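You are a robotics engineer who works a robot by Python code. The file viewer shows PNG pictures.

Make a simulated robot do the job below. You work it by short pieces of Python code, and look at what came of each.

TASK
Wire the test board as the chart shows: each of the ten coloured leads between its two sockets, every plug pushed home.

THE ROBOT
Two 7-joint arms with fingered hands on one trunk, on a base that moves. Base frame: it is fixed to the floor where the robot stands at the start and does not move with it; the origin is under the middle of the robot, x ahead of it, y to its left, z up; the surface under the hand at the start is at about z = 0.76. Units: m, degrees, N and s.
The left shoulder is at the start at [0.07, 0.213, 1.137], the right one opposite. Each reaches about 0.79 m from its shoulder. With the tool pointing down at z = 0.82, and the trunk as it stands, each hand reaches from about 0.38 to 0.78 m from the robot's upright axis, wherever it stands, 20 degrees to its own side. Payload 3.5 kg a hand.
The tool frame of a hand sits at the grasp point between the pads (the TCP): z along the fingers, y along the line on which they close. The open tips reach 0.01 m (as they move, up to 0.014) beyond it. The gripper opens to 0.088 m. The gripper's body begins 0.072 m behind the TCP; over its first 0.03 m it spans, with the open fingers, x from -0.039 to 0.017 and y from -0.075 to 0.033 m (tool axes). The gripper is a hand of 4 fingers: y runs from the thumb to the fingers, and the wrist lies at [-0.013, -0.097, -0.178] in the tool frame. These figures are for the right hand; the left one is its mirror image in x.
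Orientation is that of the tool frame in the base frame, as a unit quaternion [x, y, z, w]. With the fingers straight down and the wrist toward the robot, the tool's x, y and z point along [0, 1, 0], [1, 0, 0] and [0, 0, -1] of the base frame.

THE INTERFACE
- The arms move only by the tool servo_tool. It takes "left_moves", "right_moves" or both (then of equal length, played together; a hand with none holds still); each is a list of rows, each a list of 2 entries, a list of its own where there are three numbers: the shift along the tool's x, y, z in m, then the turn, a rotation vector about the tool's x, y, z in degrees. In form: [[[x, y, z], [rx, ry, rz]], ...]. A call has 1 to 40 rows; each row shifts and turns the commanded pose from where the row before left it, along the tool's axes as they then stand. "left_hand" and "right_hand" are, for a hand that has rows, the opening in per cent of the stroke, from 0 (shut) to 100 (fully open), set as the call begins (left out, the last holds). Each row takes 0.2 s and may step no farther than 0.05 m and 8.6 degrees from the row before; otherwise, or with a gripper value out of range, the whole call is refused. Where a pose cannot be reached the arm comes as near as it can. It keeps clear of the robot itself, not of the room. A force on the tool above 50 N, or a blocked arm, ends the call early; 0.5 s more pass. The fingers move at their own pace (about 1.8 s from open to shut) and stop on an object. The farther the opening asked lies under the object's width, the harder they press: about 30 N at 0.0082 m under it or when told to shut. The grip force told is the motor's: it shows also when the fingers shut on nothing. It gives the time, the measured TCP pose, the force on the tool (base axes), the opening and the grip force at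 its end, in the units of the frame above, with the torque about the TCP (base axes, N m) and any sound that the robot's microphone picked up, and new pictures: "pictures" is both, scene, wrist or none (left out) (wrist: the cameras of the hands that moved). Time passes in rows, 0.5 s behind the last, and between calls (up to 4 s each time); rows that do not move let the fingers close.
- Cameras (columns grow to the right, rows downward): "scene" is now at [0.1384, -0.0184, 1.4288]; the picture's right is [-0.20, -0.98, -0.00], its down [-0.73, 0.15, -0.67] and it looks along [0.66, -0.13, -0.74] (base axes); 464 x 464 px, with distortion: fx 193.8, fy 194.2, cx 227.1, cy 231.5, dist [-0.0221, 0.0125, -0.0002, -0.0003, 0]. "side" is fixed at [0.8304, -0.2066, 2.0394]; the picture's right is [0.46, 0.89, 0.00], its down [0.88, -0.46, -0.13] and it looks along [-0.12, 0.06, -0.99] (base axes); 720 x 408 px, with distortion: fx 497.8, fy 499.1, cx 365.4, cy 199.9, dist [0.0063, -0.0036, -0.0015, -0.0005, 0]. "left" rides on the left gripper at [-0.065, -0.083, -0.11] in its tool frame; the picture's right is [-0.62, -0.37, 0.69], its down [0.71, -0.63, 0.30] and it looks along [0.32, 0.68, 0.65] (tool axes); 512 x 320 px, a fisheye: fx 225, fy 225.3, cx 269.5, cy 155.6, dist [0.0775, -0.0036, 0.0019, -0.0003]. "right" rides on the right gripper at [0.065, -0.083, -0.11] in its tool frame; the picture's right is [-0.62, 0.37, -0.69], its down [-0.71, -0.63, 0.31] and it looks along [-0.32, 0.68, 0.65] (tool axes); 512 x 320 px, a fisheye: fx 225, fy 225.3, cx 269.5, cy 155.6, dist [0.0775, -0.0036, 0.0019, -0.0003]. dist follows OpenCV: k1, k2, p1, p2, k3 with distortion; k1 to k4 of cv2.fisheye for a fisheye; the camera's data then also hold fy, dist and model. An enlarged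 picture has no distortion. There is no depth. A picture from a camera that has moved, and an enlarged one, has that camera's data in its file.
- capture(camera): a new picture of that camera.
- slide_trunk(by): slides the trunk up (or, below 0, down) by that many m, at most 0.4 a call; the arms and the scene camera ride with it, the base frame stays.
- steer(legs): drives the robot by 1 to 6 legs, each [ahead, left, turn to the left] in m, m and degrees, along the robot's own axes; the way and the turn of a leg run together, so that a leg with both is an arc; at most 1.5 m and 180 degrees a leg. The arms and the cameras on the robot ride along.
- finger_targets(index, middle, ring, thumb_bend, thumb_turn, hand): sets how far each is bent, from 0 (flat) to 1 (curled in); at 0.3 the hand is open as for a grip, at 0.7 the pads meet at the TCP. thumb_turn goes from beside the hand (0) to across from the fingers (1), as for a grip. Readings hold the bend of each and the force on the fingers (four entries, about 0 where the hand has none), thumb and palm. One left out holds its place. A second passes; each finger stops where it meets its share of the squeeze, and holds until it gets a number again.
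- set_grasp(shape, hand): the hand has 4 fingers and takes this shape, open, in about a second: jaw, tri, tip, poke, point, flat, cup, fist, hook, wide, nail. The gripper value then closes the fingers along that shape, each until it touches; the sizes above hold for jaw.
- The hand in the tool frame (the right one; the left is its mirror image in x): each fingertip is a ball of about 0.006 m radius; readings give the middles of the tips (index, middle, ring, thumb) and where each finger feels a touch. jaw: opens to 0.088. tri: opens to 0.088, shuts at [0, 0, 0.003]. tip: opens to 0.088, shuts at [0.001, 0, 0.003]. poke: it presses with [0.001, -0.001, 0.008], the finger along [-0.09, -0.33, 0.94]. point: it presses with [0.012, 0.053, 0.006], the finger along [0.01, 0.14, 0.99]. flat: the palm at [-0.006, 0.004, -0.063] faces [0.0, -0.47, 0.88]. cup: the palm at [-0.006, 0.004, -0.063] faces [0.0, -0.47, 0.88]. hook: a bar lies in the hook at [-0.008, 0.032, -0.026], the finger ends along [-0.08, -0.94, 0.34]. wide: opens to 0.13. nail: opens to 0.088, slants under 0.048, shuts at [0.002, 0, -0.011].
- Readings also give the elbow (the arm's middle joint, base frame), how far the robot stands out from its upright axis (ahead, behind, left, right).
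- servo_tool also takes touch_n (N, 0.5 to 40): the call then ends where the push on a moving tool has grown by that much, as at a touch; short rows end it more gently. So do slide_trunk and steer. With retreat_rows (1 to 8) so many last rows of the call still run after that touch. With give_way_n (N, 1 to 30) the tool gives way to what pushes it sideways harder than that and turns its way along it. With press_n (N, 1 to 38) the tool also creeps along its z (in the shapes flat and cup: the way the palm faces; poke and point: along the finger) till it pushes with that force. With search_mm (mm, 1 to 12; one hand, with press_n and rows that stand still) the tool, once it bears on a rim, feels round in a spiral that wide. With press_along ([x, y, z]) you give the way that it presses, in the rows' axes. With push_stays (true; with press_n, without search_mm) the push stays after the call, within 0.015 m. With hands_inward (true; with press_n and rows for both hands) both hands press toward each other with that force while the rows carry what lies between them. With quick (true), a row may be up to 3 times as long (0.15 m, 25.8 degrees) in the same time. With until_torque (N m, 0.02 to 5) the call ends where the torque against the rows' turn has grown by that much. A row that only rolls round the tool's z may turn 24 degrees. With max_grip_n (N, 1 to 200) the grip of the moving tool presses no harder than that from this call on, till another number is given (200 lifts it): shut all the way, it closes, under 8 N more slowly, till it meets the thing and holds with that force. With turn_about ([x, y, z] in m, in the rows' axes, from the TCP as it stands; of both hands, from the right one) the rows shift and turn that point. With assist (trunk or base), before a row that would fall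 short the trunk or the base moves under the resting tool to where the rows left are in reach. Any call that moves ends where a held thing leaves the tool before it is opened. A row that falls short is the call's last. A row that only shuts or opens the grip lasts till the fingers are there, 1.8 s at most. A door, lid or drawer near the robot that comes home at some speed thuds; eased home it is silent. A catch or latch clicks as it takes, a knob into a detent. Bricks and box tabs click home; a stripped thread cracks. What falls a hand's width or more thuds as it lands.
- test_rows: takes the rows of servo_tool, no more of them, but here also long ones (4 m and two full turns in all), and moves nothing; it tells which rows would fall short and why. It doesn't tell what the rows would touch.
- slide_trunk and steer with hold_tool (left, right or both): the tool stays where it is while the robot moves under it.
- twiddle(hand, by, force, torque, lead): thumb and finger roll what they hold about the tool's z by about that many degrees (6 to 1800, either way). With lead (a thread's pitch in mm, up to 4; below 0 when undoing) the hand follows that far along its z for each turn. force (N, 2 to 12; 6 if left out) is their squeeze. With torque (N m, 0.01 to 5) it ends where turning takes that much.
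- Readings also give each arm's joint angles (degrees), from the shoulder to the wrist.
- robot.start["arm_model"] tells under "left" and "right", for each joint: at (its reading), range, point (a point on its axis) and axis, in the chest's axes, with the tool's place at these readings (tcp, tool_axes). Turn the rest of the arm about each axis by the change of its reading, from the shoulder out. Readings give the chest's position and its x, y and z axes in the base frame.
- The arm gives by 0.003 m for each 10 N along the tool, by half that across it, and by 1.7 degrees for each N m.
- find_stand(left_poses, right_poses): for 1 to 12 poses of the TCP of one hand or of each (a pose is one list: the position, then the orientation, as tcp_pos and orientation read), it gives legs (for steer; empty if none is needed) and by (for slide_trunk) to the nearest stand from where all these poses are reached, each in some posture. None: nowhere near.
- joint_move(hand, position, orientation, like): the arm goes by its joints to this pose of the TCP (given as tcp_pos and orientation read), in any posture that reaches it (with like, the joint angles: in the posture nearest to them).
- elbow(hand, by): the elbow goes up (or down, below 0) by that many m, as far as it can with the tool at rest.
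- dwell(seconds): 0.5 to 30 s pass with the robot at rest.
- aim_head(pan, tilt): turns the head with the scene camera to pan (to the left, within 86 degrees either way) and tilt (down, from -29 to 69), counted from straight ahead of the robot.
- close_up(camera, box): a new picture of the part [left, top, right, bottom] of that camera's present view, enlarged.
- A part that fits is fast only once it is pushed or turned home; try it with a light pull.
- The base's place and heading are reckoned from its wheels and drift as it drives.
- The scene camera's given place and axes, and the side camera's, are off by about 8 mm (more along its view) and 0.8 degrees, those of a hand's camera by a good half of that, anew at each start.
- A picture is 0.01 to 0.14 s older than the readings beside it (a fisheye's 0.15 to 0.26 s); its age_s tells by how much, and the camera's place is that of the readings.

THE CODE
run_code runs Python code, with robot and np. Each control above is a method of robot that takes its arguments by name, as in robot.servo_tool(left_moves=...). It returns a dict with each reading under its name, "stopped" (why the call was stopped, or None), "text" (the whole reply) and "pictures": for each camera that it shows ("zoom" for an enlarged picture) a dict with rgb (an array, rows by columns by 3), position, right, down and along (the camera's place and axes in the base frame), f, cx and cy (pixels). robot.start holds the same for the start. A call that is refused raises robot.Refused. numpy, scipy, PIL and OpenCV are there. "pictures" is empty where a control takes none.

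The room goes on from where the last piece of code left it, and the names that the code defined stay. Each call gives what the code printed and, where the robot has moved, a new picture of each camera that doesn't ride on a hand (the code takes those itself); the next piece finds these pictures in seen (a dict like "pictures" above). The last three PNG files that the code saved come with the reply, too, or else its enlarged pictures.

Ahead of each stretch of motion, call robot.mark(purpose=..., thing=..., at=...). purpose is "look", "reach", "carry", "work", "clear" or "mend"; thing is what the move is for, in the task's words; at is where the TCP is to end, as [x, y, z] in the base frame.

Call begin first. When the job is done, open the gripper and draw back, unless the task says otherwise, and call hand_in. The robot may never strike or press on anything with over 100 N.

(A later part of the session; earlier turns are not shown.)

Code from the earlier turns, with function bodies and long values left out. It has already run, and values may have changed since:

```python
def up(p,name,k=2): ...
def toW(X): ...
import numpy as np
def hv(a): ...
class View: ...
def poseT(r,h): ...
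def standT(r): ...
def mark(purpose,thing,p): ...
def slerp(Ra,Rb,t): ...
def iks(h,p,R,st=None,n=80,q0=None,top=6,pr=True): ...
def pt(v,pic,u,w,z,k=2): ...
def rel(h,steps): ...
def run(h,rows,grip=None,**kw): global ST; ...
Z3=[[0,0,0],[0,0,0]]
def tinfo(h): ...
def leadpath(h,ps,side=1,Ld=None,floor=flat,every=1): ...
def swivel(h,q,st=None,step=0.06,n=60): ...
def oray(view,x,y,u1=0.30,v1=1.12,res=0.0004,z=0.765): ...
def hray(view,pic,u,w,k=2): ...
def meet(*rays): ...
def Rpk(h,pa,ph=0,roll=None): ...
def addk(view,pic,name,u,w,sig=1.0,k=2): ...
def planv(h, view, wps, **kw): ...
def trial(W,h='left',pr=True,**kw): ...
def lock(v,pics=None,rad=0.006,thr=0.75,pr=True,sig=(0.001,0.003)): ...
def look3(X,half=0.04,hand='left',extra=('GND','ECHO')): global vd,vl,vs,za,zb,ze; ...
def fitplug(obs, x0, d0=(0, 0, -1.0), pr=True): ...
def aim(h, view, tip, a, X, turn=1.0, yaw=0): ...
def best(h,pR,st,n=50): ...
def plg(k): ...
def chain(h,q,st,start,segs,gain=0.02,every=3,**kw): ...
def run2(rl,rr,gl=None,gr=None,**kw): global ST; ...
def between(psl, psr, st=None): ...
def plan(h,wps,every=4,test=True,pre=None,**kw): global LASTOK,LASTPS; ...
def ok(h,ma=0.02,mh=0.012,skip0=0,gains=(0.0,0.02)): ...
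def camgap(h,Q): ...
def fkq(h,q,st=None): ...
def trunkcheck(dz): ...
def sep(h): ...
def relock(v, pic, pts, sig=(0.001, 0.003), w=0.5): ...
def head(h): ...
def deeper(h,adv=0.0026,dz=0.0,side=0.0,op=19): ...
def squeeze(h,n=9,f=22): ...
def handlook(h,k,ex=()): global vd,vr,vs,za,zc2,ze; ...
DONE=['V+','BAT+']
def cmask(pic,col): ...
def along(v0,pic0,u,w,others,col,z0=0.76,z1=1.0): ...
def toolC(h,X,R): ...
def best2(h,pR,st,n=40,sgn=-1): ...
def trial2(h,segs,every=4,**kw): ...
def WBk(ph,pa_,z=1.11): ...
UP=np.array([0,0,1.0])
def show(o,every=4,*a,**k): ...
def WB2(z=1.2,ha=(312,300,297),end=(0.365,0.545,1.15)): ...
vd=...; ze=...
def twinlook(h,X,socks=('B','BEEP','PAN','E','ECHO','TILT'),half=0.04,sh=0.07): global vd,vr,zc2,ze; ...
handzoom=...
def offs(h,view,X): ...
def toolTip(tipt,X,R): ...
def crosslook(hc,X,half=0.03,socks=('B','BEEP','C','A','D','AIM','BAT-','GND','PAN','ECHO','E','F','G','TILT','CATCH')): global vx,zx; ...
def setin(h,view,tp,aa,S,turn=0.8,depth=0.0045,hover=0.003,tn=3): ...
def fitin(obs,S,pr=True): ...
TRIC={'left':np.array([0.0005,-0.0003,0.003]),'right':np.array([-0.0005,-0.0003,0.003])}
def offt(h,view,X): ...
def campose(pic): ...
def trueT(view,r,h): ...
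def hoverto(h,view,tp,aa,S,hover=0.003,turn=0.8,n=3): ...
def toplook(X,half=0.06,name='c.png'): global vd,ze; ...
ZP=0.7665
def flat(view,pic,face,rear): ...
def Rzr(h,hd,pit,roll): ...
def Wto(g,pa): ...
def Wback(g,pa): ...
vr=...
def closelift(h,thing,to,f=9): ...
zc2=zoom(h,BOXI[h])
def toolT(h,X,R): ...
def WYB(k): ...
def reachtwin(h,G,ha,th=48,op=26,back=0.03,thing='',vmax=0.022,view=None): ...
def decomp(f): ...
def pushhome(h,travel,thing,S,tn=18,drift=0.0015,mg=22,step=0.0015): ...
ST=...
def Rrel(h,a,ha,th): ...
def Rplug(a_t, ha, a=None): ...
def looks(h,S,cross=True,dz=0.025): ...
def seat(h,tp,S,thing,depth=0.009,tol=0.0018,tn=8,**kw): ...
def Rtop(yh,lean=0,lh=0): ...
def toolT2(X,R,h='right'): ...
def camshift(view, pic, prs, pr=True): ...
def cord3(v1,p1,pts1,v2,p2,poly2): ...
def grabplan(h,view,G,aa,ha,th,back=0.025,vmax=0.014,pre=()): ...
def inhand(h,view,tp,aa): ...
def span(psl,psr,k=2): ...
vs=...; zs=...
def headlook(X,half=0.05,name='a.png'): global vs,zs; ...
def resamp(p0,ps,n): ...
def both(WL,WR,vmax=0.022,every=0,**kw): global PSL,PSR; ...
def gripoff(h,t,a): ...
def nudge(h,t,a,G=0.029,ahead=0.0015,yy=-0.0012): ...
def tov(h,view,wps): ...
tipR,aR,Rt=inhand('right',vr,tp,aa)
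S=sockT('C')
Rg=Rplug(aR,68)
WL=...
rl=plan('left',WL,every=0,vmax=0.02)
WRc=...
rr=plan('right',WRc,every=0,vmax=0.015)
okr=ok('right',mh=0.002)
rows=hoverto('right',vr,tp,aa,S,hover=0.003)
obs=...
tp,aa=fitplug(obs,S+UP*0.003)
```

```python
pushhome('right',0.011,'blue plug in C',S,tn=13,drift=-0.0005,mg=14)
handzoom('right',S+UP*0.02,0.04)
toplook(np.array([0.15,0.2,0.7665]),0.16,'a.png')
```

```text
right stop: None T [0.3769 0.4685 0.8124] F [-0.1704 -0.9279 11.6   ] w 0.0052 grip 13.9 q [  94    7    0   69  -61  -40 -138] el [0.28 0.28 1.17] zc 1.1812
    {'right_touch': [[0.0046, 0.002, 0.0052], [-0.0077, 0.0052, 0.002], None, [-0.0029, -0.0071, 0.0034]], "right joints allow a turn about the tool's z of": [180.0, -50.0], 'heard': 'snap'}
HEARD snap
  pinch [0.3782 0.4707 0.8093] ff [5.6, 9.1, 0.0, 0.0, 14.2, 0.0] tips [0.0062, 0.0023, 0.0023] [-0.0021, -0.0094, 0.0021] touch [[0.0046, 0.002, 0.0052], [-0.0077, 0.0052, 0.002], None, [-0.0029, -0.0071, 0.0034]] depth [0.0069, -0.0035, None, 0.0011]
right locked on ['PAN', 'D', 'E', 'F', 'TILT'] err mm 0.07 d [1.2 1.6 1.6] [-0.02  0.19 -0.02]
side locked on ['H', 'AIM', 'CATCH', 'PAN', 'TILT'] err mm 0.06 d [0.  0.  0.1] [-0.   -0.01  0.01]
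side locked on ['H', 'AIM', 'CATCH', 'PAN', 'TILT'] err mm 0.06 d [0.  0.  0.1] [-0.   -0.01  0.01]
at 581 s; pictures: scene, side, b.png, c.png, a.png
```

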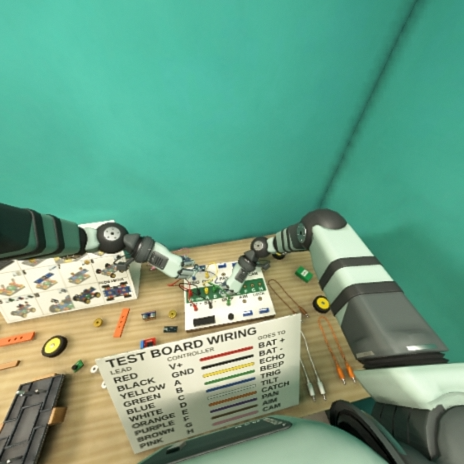

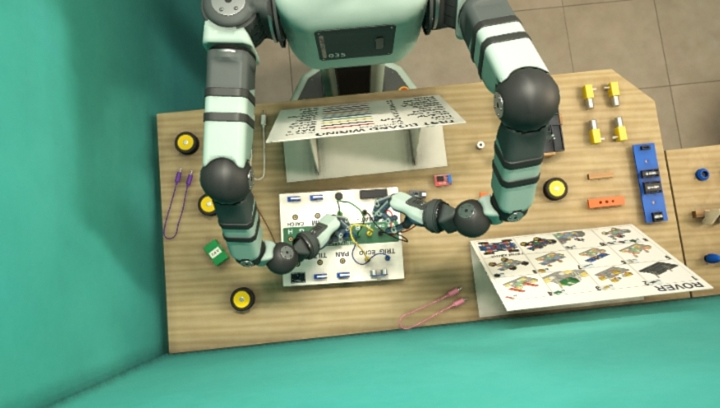

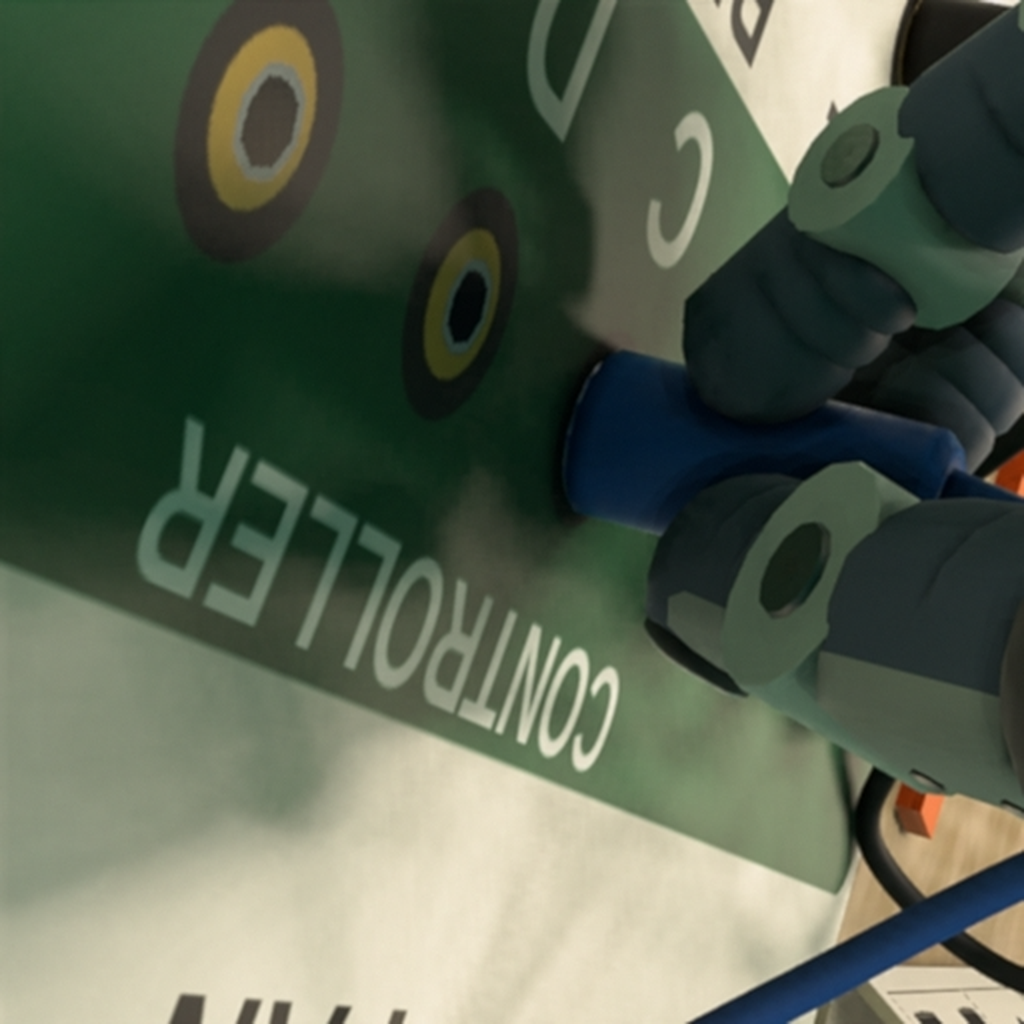

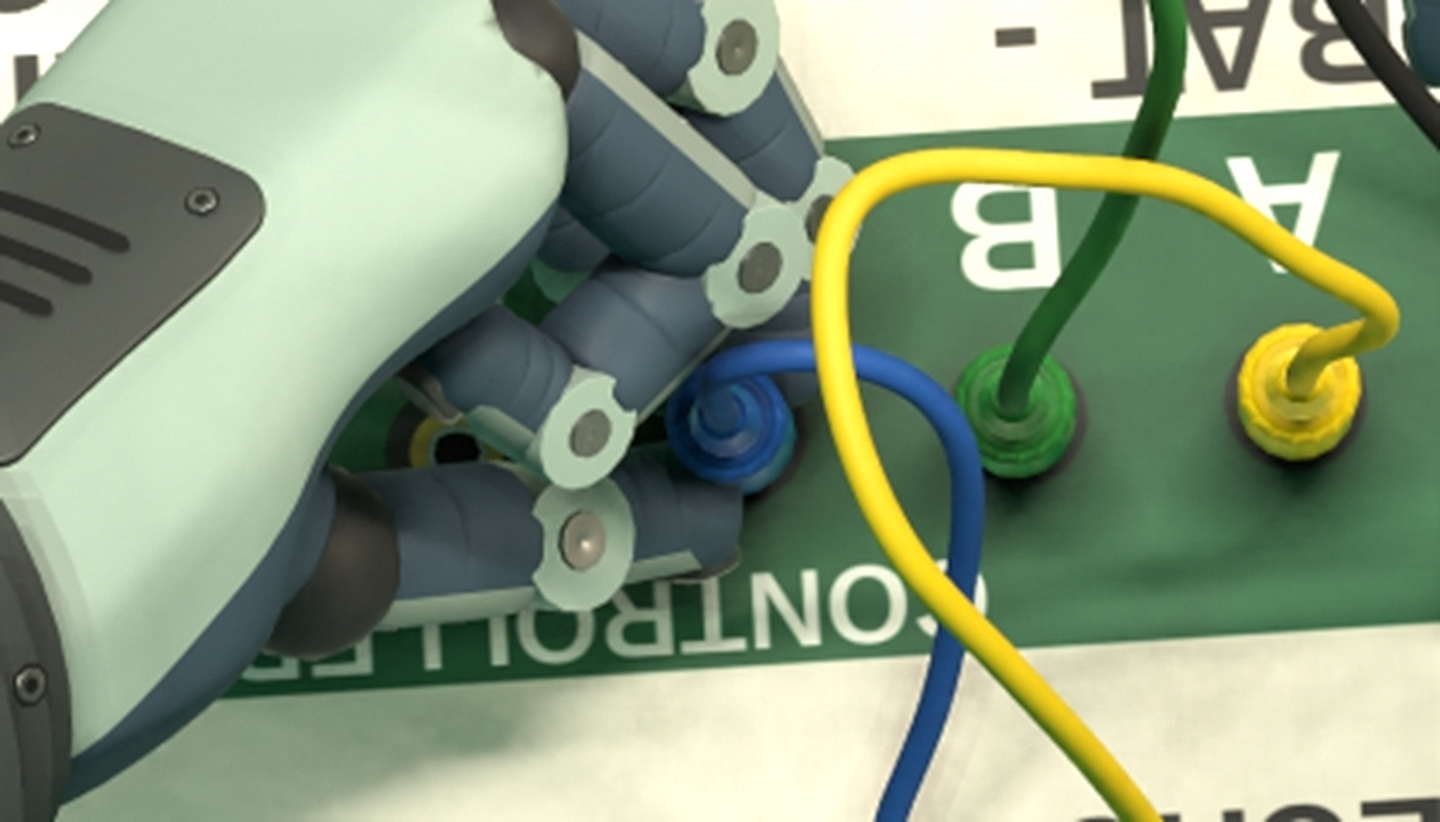

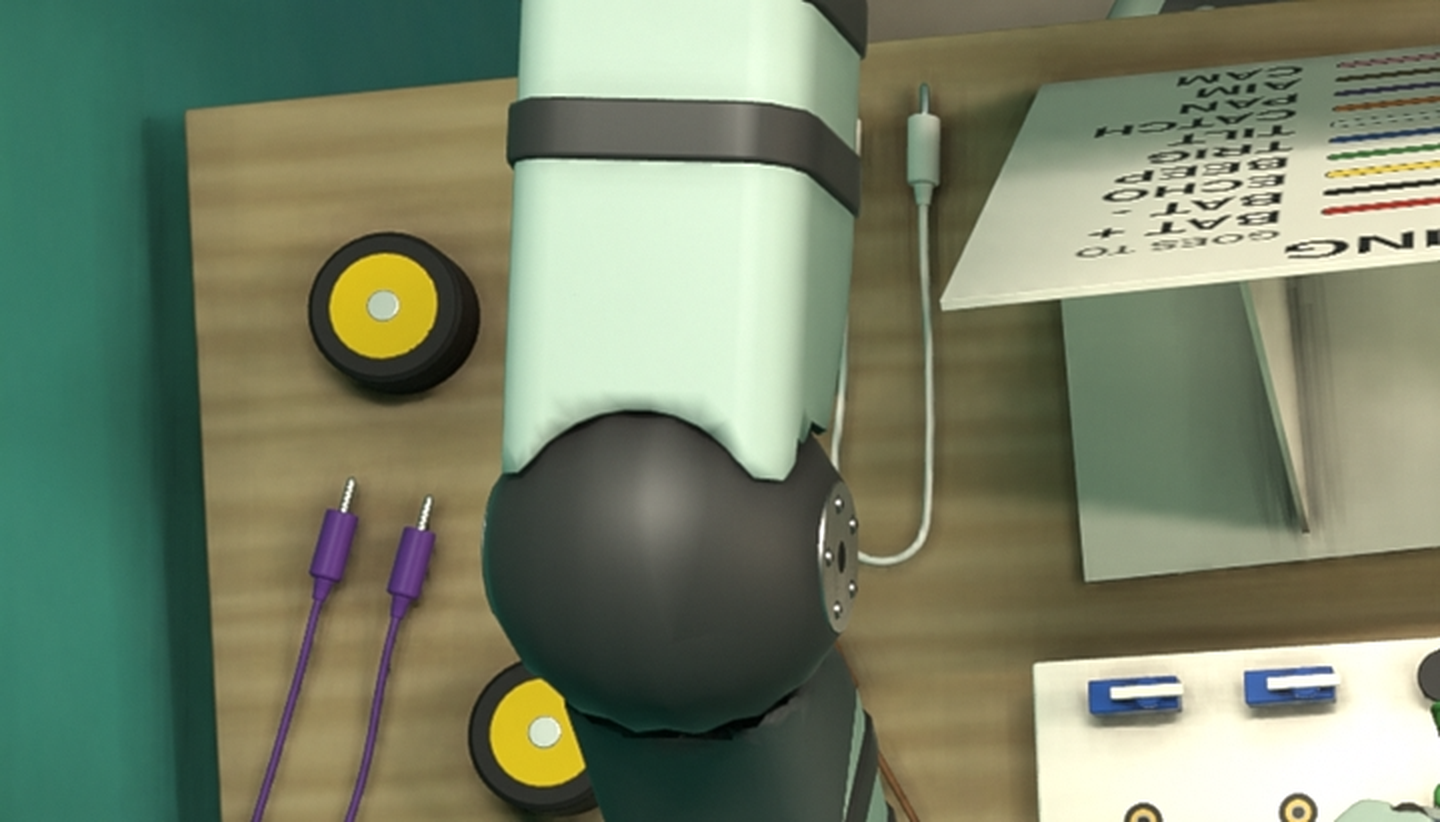

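```python
DONE.append('C')
w1=flat(vd,ze,(924,115),(923,181))
PL={'white1':(0.047,0.280,180),'white2':(0.044,0.250,180),'orange1':(0.061,0.177,178),'orange2':(0.059,0.147,178),'purple1':(0.186,0.078,162),'purple2':(0.176,0.049,162),'brown1':(0.239,0.232,203),'brown2':(0.25,0.203,203)}
qR=ST['right_joint angles']; print(standT(ST), ST['trunk travel left (down, up)'])
for k,(u,v,pa) in PL.items():
    X=np.array([u,v,ZP])-hv(pa)*0.026
    for yh in (pa-90,pa+90):
        p,R=toolT('right',X,Rtop(yh)); print(k,yh); iks('right',p,R,top=2,q0=qR)
```

```text
len 25.8 tip [0.0288 0.2851 0.7665] pa 175.0
(np.float64(-0.08147599549488498), np.float64(0.5309204527345986), np.float64(-0.2715230649208815), 1.1812) [-0.744, 0.096]
white1 90
  ik [  86   21  -37  131  -71    4 -148] jm 13 cl 0.089 chart self 0.11 [0.25 0.2  1.14]
  ik [  99   38  -27  132  -45    0 -151] jm 12 cl 0.096 wallR self 0.14 [0.21 0.13 1.19]
white1 270
  ik [ 82 -19  22 140  66  19 154] jm 4 cl -0.013 chart self -0.04 [0.25 0.42 1.12]
white2 90
  ik [  91   29  -37  128  -63   -3 -149] jm 16 cl 0.102 wallR self 0.13 [0.23 0.16 1.16]
  ik [ 114   57  -26  129  -22   -7 -156] jm 15 cl 0.034 wallR self 0.17 [0.13 0.06 1.22]
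white2 270
  ik [ 75  -3  26 141  81  26 153] jm 3 cl -0.034 chart self -0.04 [0.26 0.35 1.08]
orange1 88
  ik [ 108   48  -38  116  -44  -19 -147] jm 25 cl 0.045 wallR self 0.16 [0.17 0.09 1.22]
  ik [  89   32  -46  113  -73  -12 -139] jm 11 cl 0.036 wallR self 0.13 [0.22 0.14 1.16]
orange1 268
  ik [ 63  61  22 139 -73 106 -48] jm 5 cl 0.030 chart self 0.09 [0.11 0.06 1.09]
  ik [132 129  -7 140   7 104 -41] jm 4 cl 0.030 chart self 0.09 [-0.14  0.09  1.03]
orange2 88
  ik [ 111   51  -40  111  -42  -25 -147] jm 25 cl 0.021 wallR self 0.16 [0.15 0.08 1.22]
  ik [  93   39  -45  108  -68  -18 -138] jm 16 cl 0.011 wallR self 0.14 [0.2  0.12 1.17]
orange2 268
  ik [125 132   3 138   6  98 -48] jm 6 cl 0.055 chart self 0.12 [-0.16  0.1   1.05]
  ik [ -35    2 -143  137   80  101  -38] jm 4 cl 0.055 chart self 0.04 [-0.16  0.29  0.93]
purple1 72
  ik [ 117   64  -20   86  -27  -41 -124] jm 48 cl -0.035 wallR self 0.18 [0.1  0.05 1.21]
  ik [ 128   76  -11   87    4  -43 -141] jm 31 cl -0.034 wallR self 0.19 [0.05 0.03 1.2 ]
purple1 252
  ik [105  18 -10 112  33   8  92] jm 32 cl 0.096 chart self 0.10 [0.26 0.22 1.23]
  ik [105  37   8 110  54  14  83] jm 30 cl 0.109 chart self 0.13 [0.22 0.14 1.22]
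purple2 72
  ik [ 112   64  -22   79  -37  -44 -119] jm 47 cl -0.063 wallR self 0.18 [0.1  0.05 1.2 ]
  ik [ 126   75  -14   82   -2  -48 -140] jm 32 cl -0.063 wallR self 0.19 [0.06 0.03 1.2 ]
purple2 252
  ik [106  25 -10 111  34  11  86] jm 33 cl 0.120 chart self 0.11 [0.25 0.19 1.23]
  ik [106  46  10 108  57  18  75] jm 27 cl 0.079 wallR self 0.15 [0.19 0.11 1.21]
brown1 113
  ik [ 101   18  -23   93  -51  -31 -122] jm 33 cl 0.116 wallR self 0.10 [0.26 0.22 1.21]
  ik [ 107   35   -2   97  -16  -38 -139] jm 33 cl 0.118 wallR self 0.13 [0.22 0.15 1.23]
brown1 293
  ik [ 99   5  19 121  61  26  88] jm 23 cl 0.005 gus self 0.07 [0.28 0.3  1.2 ]
  ik [  2  48 137 124  -8 106 -74] jm 9 cl 0.016 chart self 0.12 [0.01 0.11 0.97]
brown2 113
  ik [ 100   22  -24   86  -52  -36 -120] jm 32 cl 0.088 wallR self 0.11 [0.25 0.2  1.2 ]
  ik [ 106   34   -6   90  -22  -43 -136] jm 36 cl 0.102 wallR self 0.13 [0.22 0.15 1.22]
brown2 293
  ik [101   9  15 120  55  28  81] jm 24 cl 0.026 chart self 0.08 [0.28 0.28 1.21]
  ik [ 11  55 124 121 -35 103 -91] jm 12 cl 0.029 chart self 0.13 [0.03 0.09 1.  ]
at 581 s; pictures: none, as the robot has not moved
```

```python
print(flat(vd,ze,(427,530),(404,598))); print(flat(vd,ze,(342,513),(323,582)))
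headlook(np.array([0.07,0.22,0.7665]),0.1)
vs2=View('scene'); zs2=vs2.zoomat(toW(np.array([0.40,0.47,0.84])),0.13); up(zs2,'b.png',2)
```

```text
len 26.8 tip [0.1716 0.0922 0.7665] pa 158.2
(array([0.1716, 0.0922, 0.7665]), array([-0.9287,  0.3708,  0.    ]), np.float64(158.23388821671128))
len 26.8 tip [0.1618 0.0602 0.7665] pa 161.7
(array([0.1618, 0.0602, 0.7665]), array([-0.9496,  0.3134,  0.    ]), np.float64(161.73555222874663))
scene locked on ['F', 'G', 'H', 'AIM', 'CATCH', 'PAN'] err mm 0.03 d [-0.1  0.   0.1] [-0.    0.01 -0.02]
at 581 s; pictures: a.png, b.png
```

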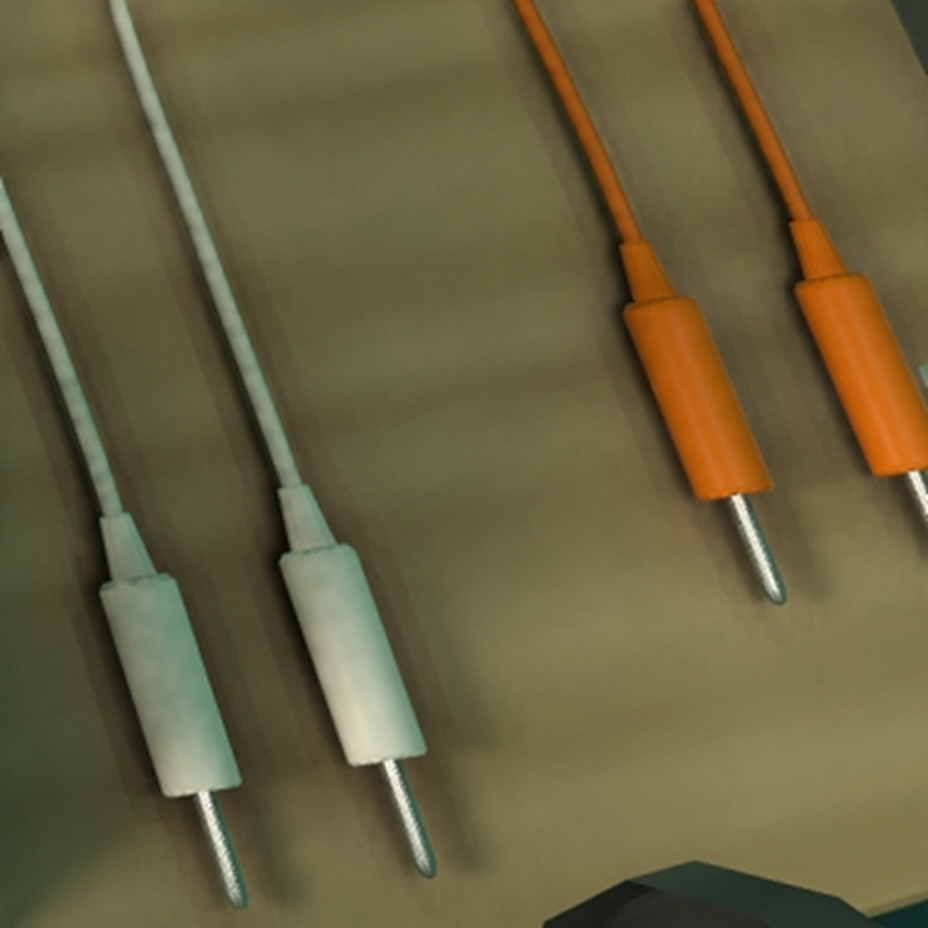

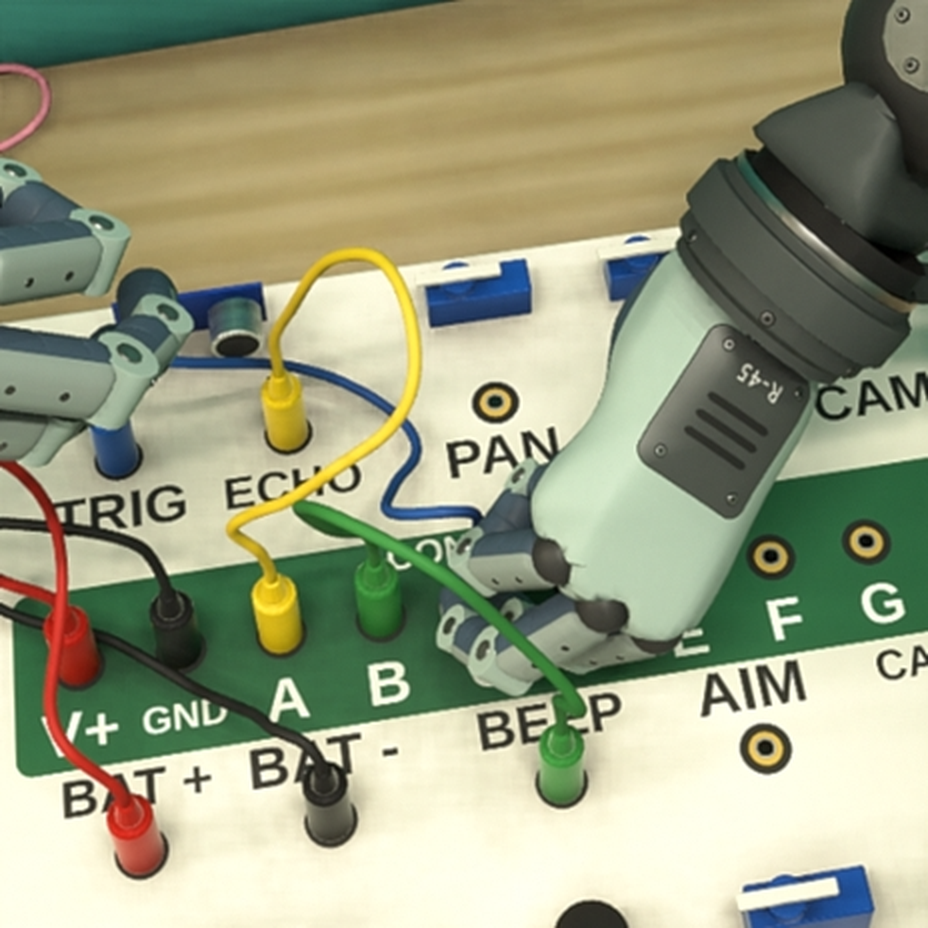

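```python
w2=flat(vs,zs,(387,757),(318,554)); w1s=flat(vs,zs,(202,789),(138,584)); o1=flat(vs,zs,(734,492),(660,306))
tb,ab,pab=w2
Gb=tb-ab*0.026; Rb=Rtop(pab-90); print(Gb, Rb[:,0]@ab)
pR,RR=poseT(ST,'right')
WR=[(pR-hv(68)*0.02+UP*0.014,RR),(np.array([0.35,0.39,0.88]),RR),(np.array([0.28,0.27,0.93]),slerp(RR,Rb,0.35)),(np.array([0.15,0.235,0.92]),slerp(RR,Rb,0.8)),(np.array([0.062,0.25,0.86]),Rb),toolT('right',Gb+UP*0.022,Rb)]
rr=plan('right',WR,every=3,vmax=0.025); okr=ok('right',skip0=4); psr=LASTPS
print(okr,between([],psr))
```

```text
len 25.0 tip [0.0269 0.2543 0.7665] pa 174.7
len 25.0 tip [0.0292 0.2842 0.7665] pa 174.8
len 24.8 tip [0.0456 0.1822 0.7665] pa 174.0
[0.0528 0.2519 0.7665] 1.0
gain 0.0 arm 0.084 wallR @14 hand 0.001 plugs @0 maxerr 0.088 end q [  84   25  -46  133  -80   -1 -153]
   0 [0.375 0.464 0.816] q [  95    8    2   70  -59  -42 -140] e 0.000 arm 0.089 chart hand 0.001 plugs self 0.08
   3 [0.359 0.415 0.859] q [ 105   15    0   83  -55  -46 -148] e 0.000 arm 0.125 chart hand 0.032 plugs self 0.09
   6 [0.337 0.358 0.897] q [ 115   21   -8   92  -55  -50 -151] e 0.000 arm 0.147 chart hand 0.084 partsN self 0.10
   9 [0.312 0.306 0.92 ] q [ 124   26  -16  101  -52  -51 -149] e 0.000 arm 0.120 wallR hand 0.100 chart self 0.11
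   12 [0.276 0.268 0.93 ] q [ 133   29  -26  110  -48  -49 -146] e 0.000 arm 0.094 wallR hand 0.084 chart self 0.11
   15 [0.226 0.247 0.928] q [ 138   28  -36  121  -46  -42 -145] e 0.000 arm 0.089 wallR hand 0.067 chart self 0.11
   18 [0.171 0.236 0.923] q [ 140   26  -47  132  -45  -36 -145] e 0.000 arm 0.092 wallR hand 0.058 chart self 0.11
   21 [0.113 0.239 0.907] q [ 136   27  -56  141  -45  -27 -149] e 0.000 arm 0.105 wallR hand 0.049 chart self 0.11
   24 [0.063 0.25  0.864] q [  98   21  -64  142  -82  -19 -153] e 0.014 arm 0.102 wallR hand 0.043 chart self 0.11
   27 [0.052 0.252 0.798] q [  92   31  -44  135  -70   -3 -154] e 0.000 arm 0.104 wallR hand 0.035 chart self 0.13
   28 [0.052 0.252 0.792] q [  93   33  -41  134  -66   -3 -154] e 0.000 arm 0.104 wallR hand 0.035 chart self 0.13
gain 0.02 arm 0.089 wallR @15 hand 0.001 plugs @0 maxerr 0.016 end q [  93   33  -41  134  -66   -3 -154]
29 rows: right hand would fall short: row 24 (row 24: joint 4 at its end (1 is at the shoulder); short by 0.022 m and 3.0 degrees; another posture of the arm reaches the last pose; with assist the robot looks for a place from which the rows are in reach)
NOT RUN: margins too small or out of reach
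arms apart 0.127 @0
False 0.12747883984967495
at 581 s; pictures: scene, side
```

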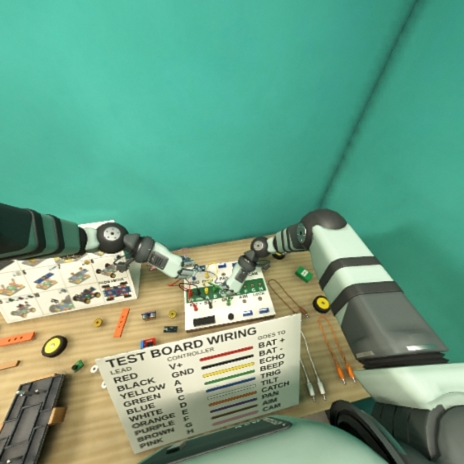

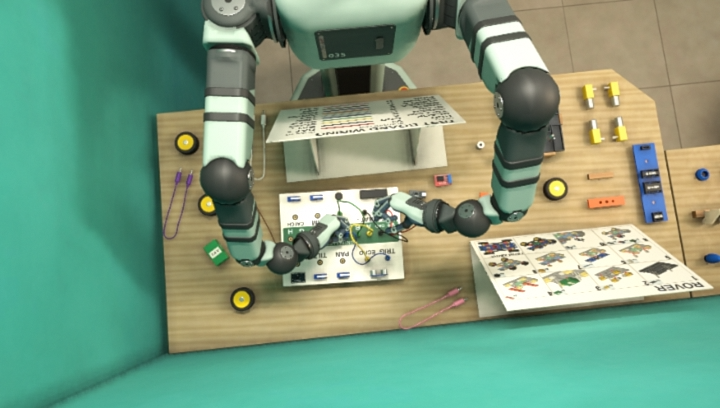

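```python
WR=[(pR-hv(68)*0.02+UP*0.014,RR),(np.array([0.35,0.39,0.875]),RR),(np.array([0.28,0.275,0.89]),slerp(RR,Rb,0.4)),(np.array([0.16,0.245,0.855]),slerp(RR,Rb,0.85)),(np.array([0.075,0.25,0.815]),Rb),toolT('right',Gb+UP*0.022,Rb)]
rr=plan('right',WR,every=3,vmax=0.025); okr=ok('right',skip0=4); psr=LASTPS
print(okr,between([],psr))
WU=[(np.array([0.06,0.252,0.80]),Rb),(np.array([0.11,0.25,0.88]),Rtop(85,15,170)),(np.array([0.155,0.25,0.98]),Rtop(85,25,160)),(np.array([0.185,0.255,1.09]),Rtop(85,25,140)),(np.array([0.26,0.30,1.18]),Rtop(85,28,110)),(np.array([0.39,0.42,1.22]),Rtop(85,40,75))]
ps=trial2('right',[WR,[toolT('right',Gb,Rb)],WU],every=3,vmax=0.025)
```

```text
gain 0.0 arm 0.083 wallR @25 hand 0.001 plugs @0 maxerr 0.000 end q [ 100   40  -39  134  -54   -4 -155]
   0 [0.375 0.464 0.816] q [  95    8    2   70  -59  -42 -140] e 0.000 arm 0.089 chart hand 0.001 plugs self 0.08
   3 [0.358 0.415 0.86 ] q [ 105   15   -1   83  -55  -46 -148] e 0.000 arm 0.126 chart hand 0.032 plugs self 0.09
   6 [0.334 0.353 0.882] q [ 113   21   -8   91  -55  -49 -152] e 0.000 arm 0.144 chart hand 0.069 partsN self 0.10
   9 [0.308 0.303 0.888] q [ 119   27  -15  100  -51  -47 -149] e 0.000 arm 0.118 wallR hand 0.075 partsN self 0.11
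   12 [0.271 0.27  0.889] q [ 126   30  -23  110  -47  -42 -145] e 0.000 arm 0.099 wallR hand 0.088 partsN self 0.12
   15 [0.223 0.253 0.878] q [ 129   31  -31  120  -42  -33 -143] e 0.000 arm 0.096 wallR hand 0.072 chart self 0.12
   18 [0.17  0.245 0.859] q [ 129   34  -37  129  -40  -24 -142] e 0.000 arm 0.098 wallR hand 0.056 chart self 0.13
   21 [0.109 0.247 0.835] q [ 124   39  -41  136  -40  -13 -146] e 0.000 arm 0.089 wallR hand 0.040 chart self 0.14
   24 [0.056 0.252 0.796] q [ 111   48  -38  135  -40   -6 -156] e 0.000 arm 0.056 wallR hand 0.035 chart self 0.16
   25 [0.052 0.252 0.792] q [ 109   49  -37  135  -41   -5 -156] e 0.000 arm 0.054 wallR hand 0.035 chart self 0.16
gain 0.02 arm 0.054 wallR @25 hand 0.001 plugs @0 maxerr 0.000 end q [ 109   49  -37  135  -41   -5 -156]
26 rows: every row is in reach
arms apart 0.127 @0
True 0.12743297120163746
   0 [0.375 0.464 0.816] q [  95    8    2   70  -59  -42 -140] e 0.000 arm 0.089 chart hand 0.001 plugs self 0.08
   1 [0.358 0.415 0.86 ] q [ 105   15   -1   83  -55  -46 -148] e 0.000 arm 0.126 chart hand 0.032 plugs self 0.09
   2 [0.334 0.353 0.882] q [ 113   21   -8   91  -55  -49 -152] e 0.000 arm 0.144 chart hand 0.069 partsN self 0.10
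   3 [0.308 0.303 0.888] q [ 119   27  -15  100  -51  -47 -149] e 0.000 arm 0.118 wallR hand 0.075 partsN self 0.11
   4 [0.271 0.27  0.889] q [ 126   30  -23  110  -47  -42 -145] e 0.000 arm 0.099 wallR hand 0.088 partsN self 0.12
   5 [0.223 0.253 0.878] q [ 129   31  -31  120  -42  -33 -143] e 0.000 arm 0.096 wallR hand 0.072 chart self 0.12
   6 [0.17  0.245 0.859] q [ 129   34  -37  129  -40  -24 -142] e 0.000 arm 0.098 wallR hand 0.056 chart self 0.13
   7 [0.109 0.247 0.835] q [ 124   39  -41  136  -40  -13 -146] e 0.000 arm 0.089 wallR hand 0.040 chart self 0.14
   8 [0.056 0.252 0.796] q [ 111   48  -38  135  -40   -6 -156] e 0.000 arm 0.056 wallR hand 0.035 chart self 0.16
   9 [0.052 0.252 0.774] q [ 104   50  -32  132  -41   -4 -155] e 0.000 arm 0.052 wallR hand 0.035 chart self 0.16
   10 [0.058 0.252 0.793] q [ 108   46  -37  135  -43   -5 -155] e 0.000 arm 0.063 wallR hand 0.035 chart self 0.16
   11 [0.09  0.251 0.85 ] q [ 122   32  -43  137  -41  -18 -136] e 0.000 arm 0.110 wallR hand 0.037 chart self 0.13
   12 [0.123 0.25  0.906] q [ 133   24  -42  132  -40  -36 -117] e 0.000 arm 0.110 wallR hand 0.039 chart self 0.10
   13 [0.151 0.25  0.97 ] q [ 143   22  -42  127  -43  -52 -101] e 0.000 arm 0.100 wallR hand 0.041 chart self 0.10
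   14 [0.17  0.251 1.039] q [154  22 -45 124 -55 -63 -87] e 0.000 arm 0.085 wallR hand 0.051 chart self 0.10
   15 [0.192 0.257 1.105] q [162  25 -44 118 -72 -68 -65] e 0.000 arm 0.066 wallR hand 0.099 chart self 0.11
   16 [0.231 0.28  1.157] q [166  32 -33 111 -78 -66 -47] e 0.000 arm 0.065 wallR hand 0.113 wallR self 0.12
   17 [0.279 0.314 1.19 ] q [165  36 -20 105 -74 -59 -43] e 0.000 arm 0.083 wallR hand 0.136 wallR self 0.13
   18 [0.327 0.356 1.21 ] q [161  39  -6 103 -63 -51 -49] e 0.000 arm 0.100 wallR hand 0.169 wallR self 0.13
   19 [0.375 0.404 1.219] q [153  40   9 101 -52 -43 -57] e 0.000 arm 0.102 wallR hand 0.210 wallR self 0.13
   20 [0.39 0.42 1.22] q [150  41  15 100 -47 -40 -61] e 0.000 arm 0.099 wallR hand 0.224 wallB self 0.13
   20 [0.39 0.42 1.22] q [150  41  15 100 -47 -40 -61] e 0.000 arm 0.099 wallR hand 0.224 wallB self 0.13
60 k 2 every row is in reach
at 581 s; pictures: scene, side
```

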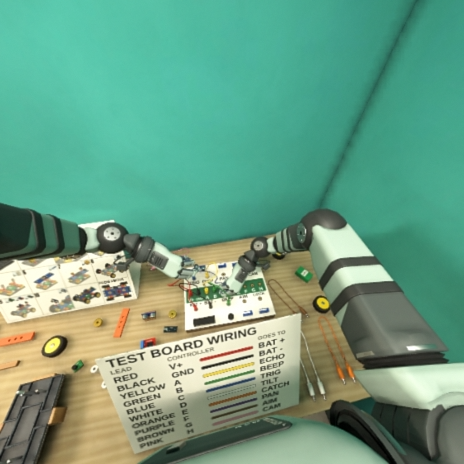

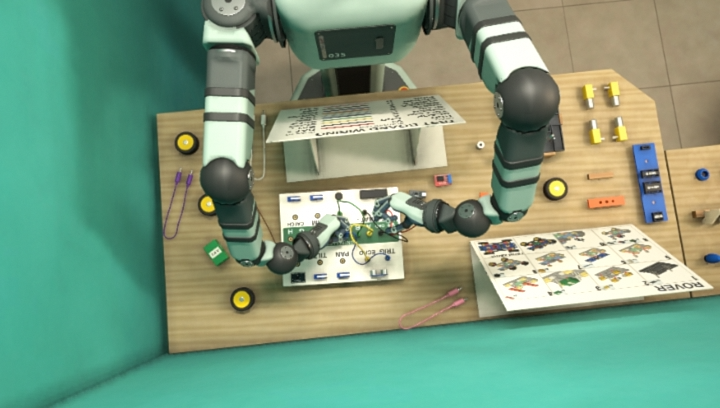

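```python
rr=plan('right',WR,every=0,vmax=0.025)
if ok('right',skip0=4):
    mark('clear','blue plug',WR[1][0])
    run('right',rel('right',[[0,0,0.0035]])+[Z3]+rr[:4],22); print(ST['stopped'])
    if not ST['stopped']:
        mark('reach','white plug',WR[-1][0])
        run('right',rr[4:]+[Z3]*2); print(ST['stopped'])
        vr=View('right'); zc2=vr.zoomat(toW(Gb),0.05); up(zc2,'b.png',2)
        headlook(Gb,0.07)
```

```text
gain 0.0 arm 0.083 wallR @25 hand 0.001 plugs @0 maxerr 0.000 end q [ 100   40  -39  134  -54   -4 -155]
gain 0.02 arm 0.054 wallR @25 hand 0.001 plugs @0 maxerr 0.000 end q [ 109   49  -37  135  -41   -5 -156]
26 rows: every row is in reach
right stop: None T [0.3568 0.4162 0.8597] F [-0.4455  0.0387  0.3   ] w 0.0204 grip 0.1 q [ 106   11   -7   84  -64  -42 -144] el [0.27 0.26 1.23] zc 1.1784
    {"right joints allow a turn about the tool's z of": [170.0, -40.0]}
None
right stop: None T [0.0492 0.2526 0.795 ] F [-0.3157 -0.0175  0.4   ] w 0.0204 grip 0.1 q [ 103   42  -41  136  -52   -4 -157] el [0.19 0.11 1.2 ] zc 1.1793
    {'left_mean force': [-0.05, 0.03, -0.19], 'right_mean force': [0.04, -0.41, 0.0], "right joints allow a turn about the tool's z of": [60.0, -50.0]}
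None
scene locked on ['D', 'E', 'F', 'G', 'H', 'AIM', 'CATCH', 'PAN', 'TILT', 'CAM'] err mm 0.03 d [-0.1 -0.   0. ] [-0.01  0.01 -0.02]
at 588 s; pictures: scene, side, b.png, a.png
```

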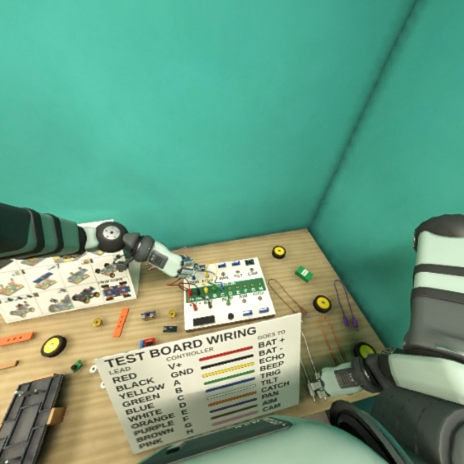

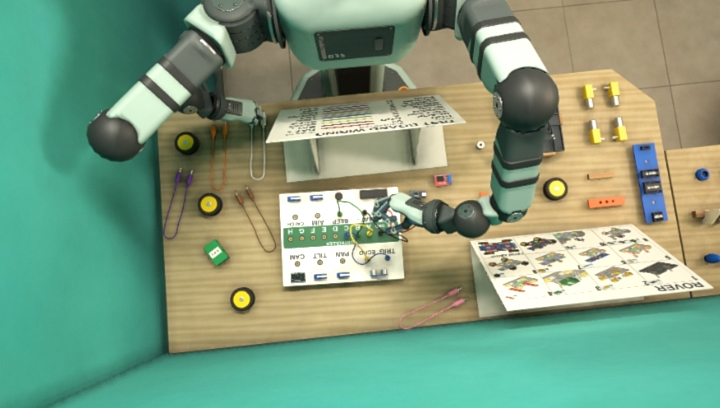

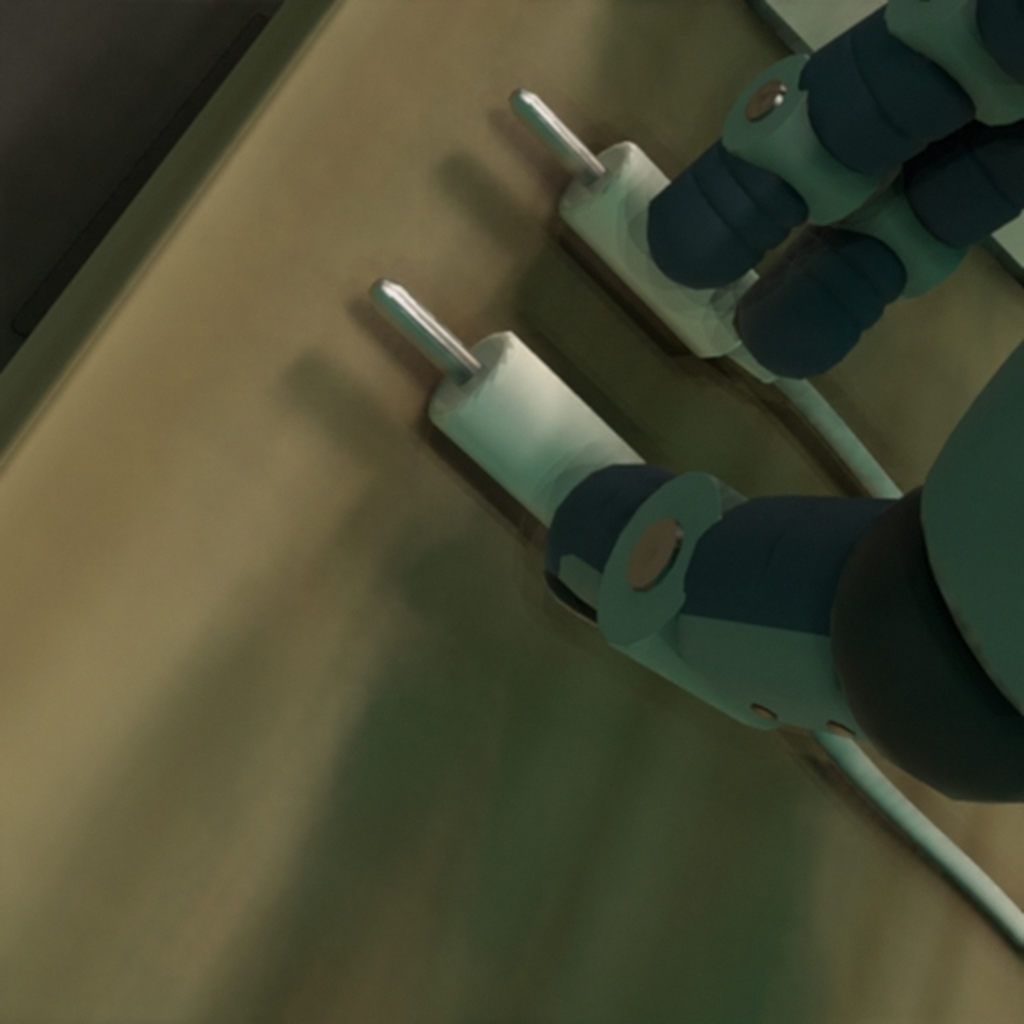

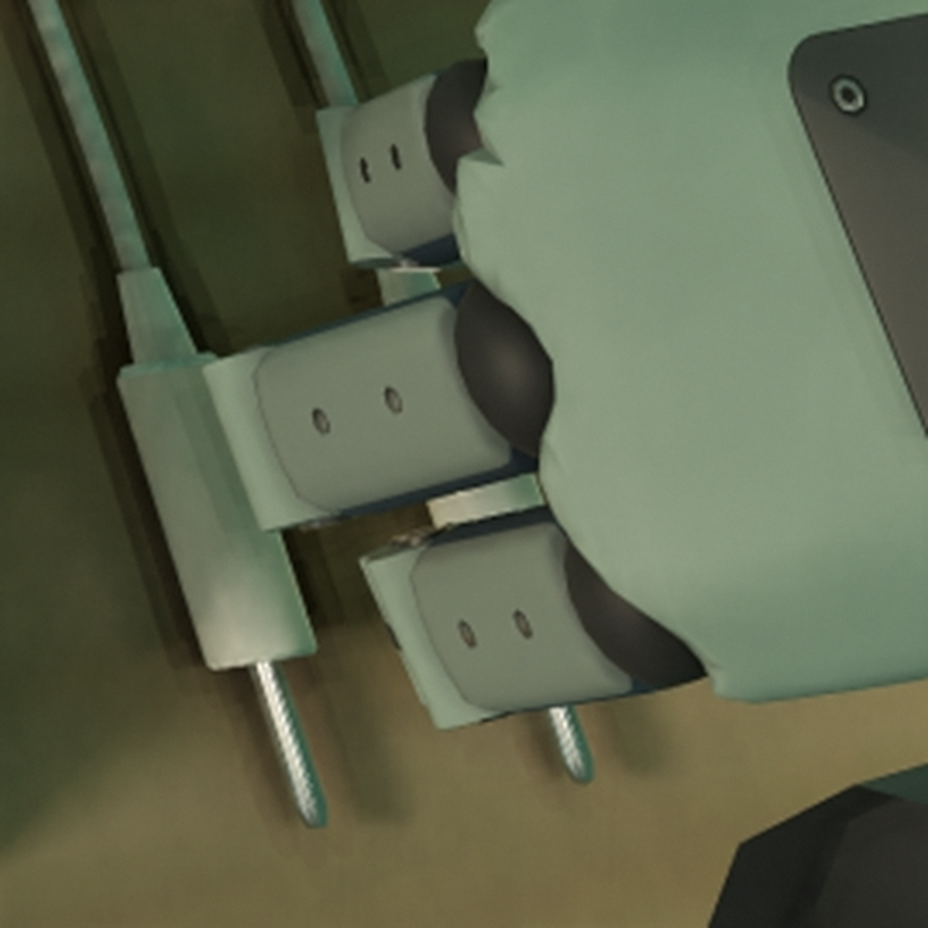

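```python
t1,a1,_=w1s
prs=[(tb,(376,285)),(tb-ab*0.0135,(473,375)),(t1,(515,94)),(t1-a1*0.0135,(597,181)),(t1-a1*0.0385,(731,315))]
t=camshift(vr,zc2,prs)
for X,(u,w) in prs: print(np.round((pt(vr,zc2,u,w,ZP)-X)*1000,1))
p_,R_=trueT(vr,ST,'right'); print(p_,poseT(ST,'right')[0])
print('need',(Gb-(p_+t+R_@TRIC['right']))*1000, R_[:,2])
```

```text
cam shift mm [ 1.3 -1.3 -1.4] res [0.32 0.31 0.29 0.52 0.78]
[-1.1  1.8  0. ]
[-0.3  2.2  0. ]
[-1.   2.1  0. ]
[-0.2  2.2  0. ]
[-0.6  3.3  0. ]
[0.05   0.2527 0.7943] [0.0492 0.2526 0.795 ]
need [  1.0612   0.8688 -23.4137] [-0.0051 -0.0068 -1.    ]
at 588 s; pictures: none, as the robot has not moved
```

```python
def pick(h,need,thing,G,to,grip=None):
    mark('reach',thing,G+UP*0.003)
    dz=-need[2]
    zs_=[(dz-0.008)/3]*3+[0.003,0.002,0.0015,0.001,0.001,0.001,0.001,0.001]
    steps=[[0,0,-z] for z in zs_]; steps[0][0]=need[0]; steps[0][1]=need[1]
    run(h,rel(h,steps),grip,touch_n=2.5); tinfo(h)
    R=poseT(ST,h)[1]
    run(h,[Z3]*8,0,max_grip_n=5,press_n=2.2,press_along=list(R.T@-UP)); tinfo(h)
    ff=ST[h+'_finger forces']
    if min(ff[0],ff[1],ff[4])<0.8: print('WEAK GRIP'); return False
    mark('carry',thing,to)
    run(h,rel(h,[[0,0,0.002],[0,0,0.003],[0,0,0.005]])+[Z3],max_grip_n=6.5); tinfo(h)
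    ff=ST[h+'_finger forces']
    return min(ff[0],ff[1],ff[4])>1.2
g=pick('right',np.array([0.001,0.0005,-0.0235]),'white lead',Gb,WU[-1][0],grip=18)
print(g)
vr=View('right'); zc2=vr.zoomat(toW(poseT(ST,'right')[0]),0.05); up(zc2,'b.png',2)
```

```text
right stop: stopped in row 7 (right hand): the force on the tool changed by as much as was asked; the commanded pose now lies on the row's line, as far along as the tool got T [0.053  0.2525 0.7736] F [-0.4106 -0.5928  1.6   ] w 0.0154 grip 0.0 q [  99   43  -35  132  -51   -3 -154] el [0.19 0.11 1.19] zc 1.1793
    {'right_touch': [None, [-0.0078, 0.028, 0.0007], None, None], "right joints allow a turn about the tool's z of": [90.0, -60.0], 'stopped in row 7 (right hand)': "the force on the tool changed by as much as was asked; the commanded pose now lies on the row's line, as far along as the tool got"}
  pinch [0.0529 0.2522 0.7696] ff [0.0, 1.4, 0.0, 0.0, 0.0, 0.0] tips [0.0082, 0.0139, 0.003] [0.0, -0.0153, 0.003] touch [None, [-0.0078, 0.028, 0.0007], None, None] depth [None, 0.0009, None, None]
right stop: None T [0.053  0.2524 0.7734] F [-1.2611  0.4687  2.6   ] w 0.0068 grip 5.0 q [  99   43  -35  132  -51   -3 -154] el [0.19 0.11 1.19] zc 1.1793
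    {'left_mean force': [0.03, -0.09, -0.22], 'right_mean force': [0.16, -0.45, 2.49], 'right_touch': [[0.007, 0.0048, 0.0045], [-0.0065, 0.0045, 0.0035], None, [0.0002, -0.0057, 0.0043]], "right joints allow a turn about the tool's z of": [90.0, -60.0]}
  pinch [0.0529 0.2521 0.7694] ff [2.1, 2.7, 0.1, 0.0, 4.9, 0.0] tips [0.0069, 0.009, 0.0034] [0.0006, -0.01, 0.0023] touch [[0.007, 0.0048, 0.0045], [-0.0065, 0.0045, 0.0035], None, [0.0002, -0.0057, 0.0043]] depth [0.0045, 0.0036, None, 0.0043]
right stop: None T [0.0529 0.2528 0.7812] F [-0.0212 -0.7613  0.6   ] w 0.0058 grip 4.4 q [ 101   42  -37  134  -51   -3 -155] el [0.18 0.1  1.2 ] zc 1.1793
    {'right_touch': [[0.0082, 0.0055, 0.0048], [-0.0072, 0.0051, 0.0057], None, [0.0004, -0.0046, 0.0052]], "right joints allow a turn about the tool's z of": [70.0, -60.0]}
  pinch [0.0529 0.2525 0.7772] ff [1.4, 2.1, 0.1, 0.0, 3.6, 0.0] tips [0.0069, 0.009, 0.0034] [-0.0002, -0.0083, 0.0018] touch [[0.0082, 0.0055, 0.0048], [-0.0072, 0.0051, 0.0057], None, [0.0004, -0.0046, 0.0052]] depth [0.0048, 0.0058, None, 0.0052]
True
at 594 s; pictures: scene, side, b.png
```

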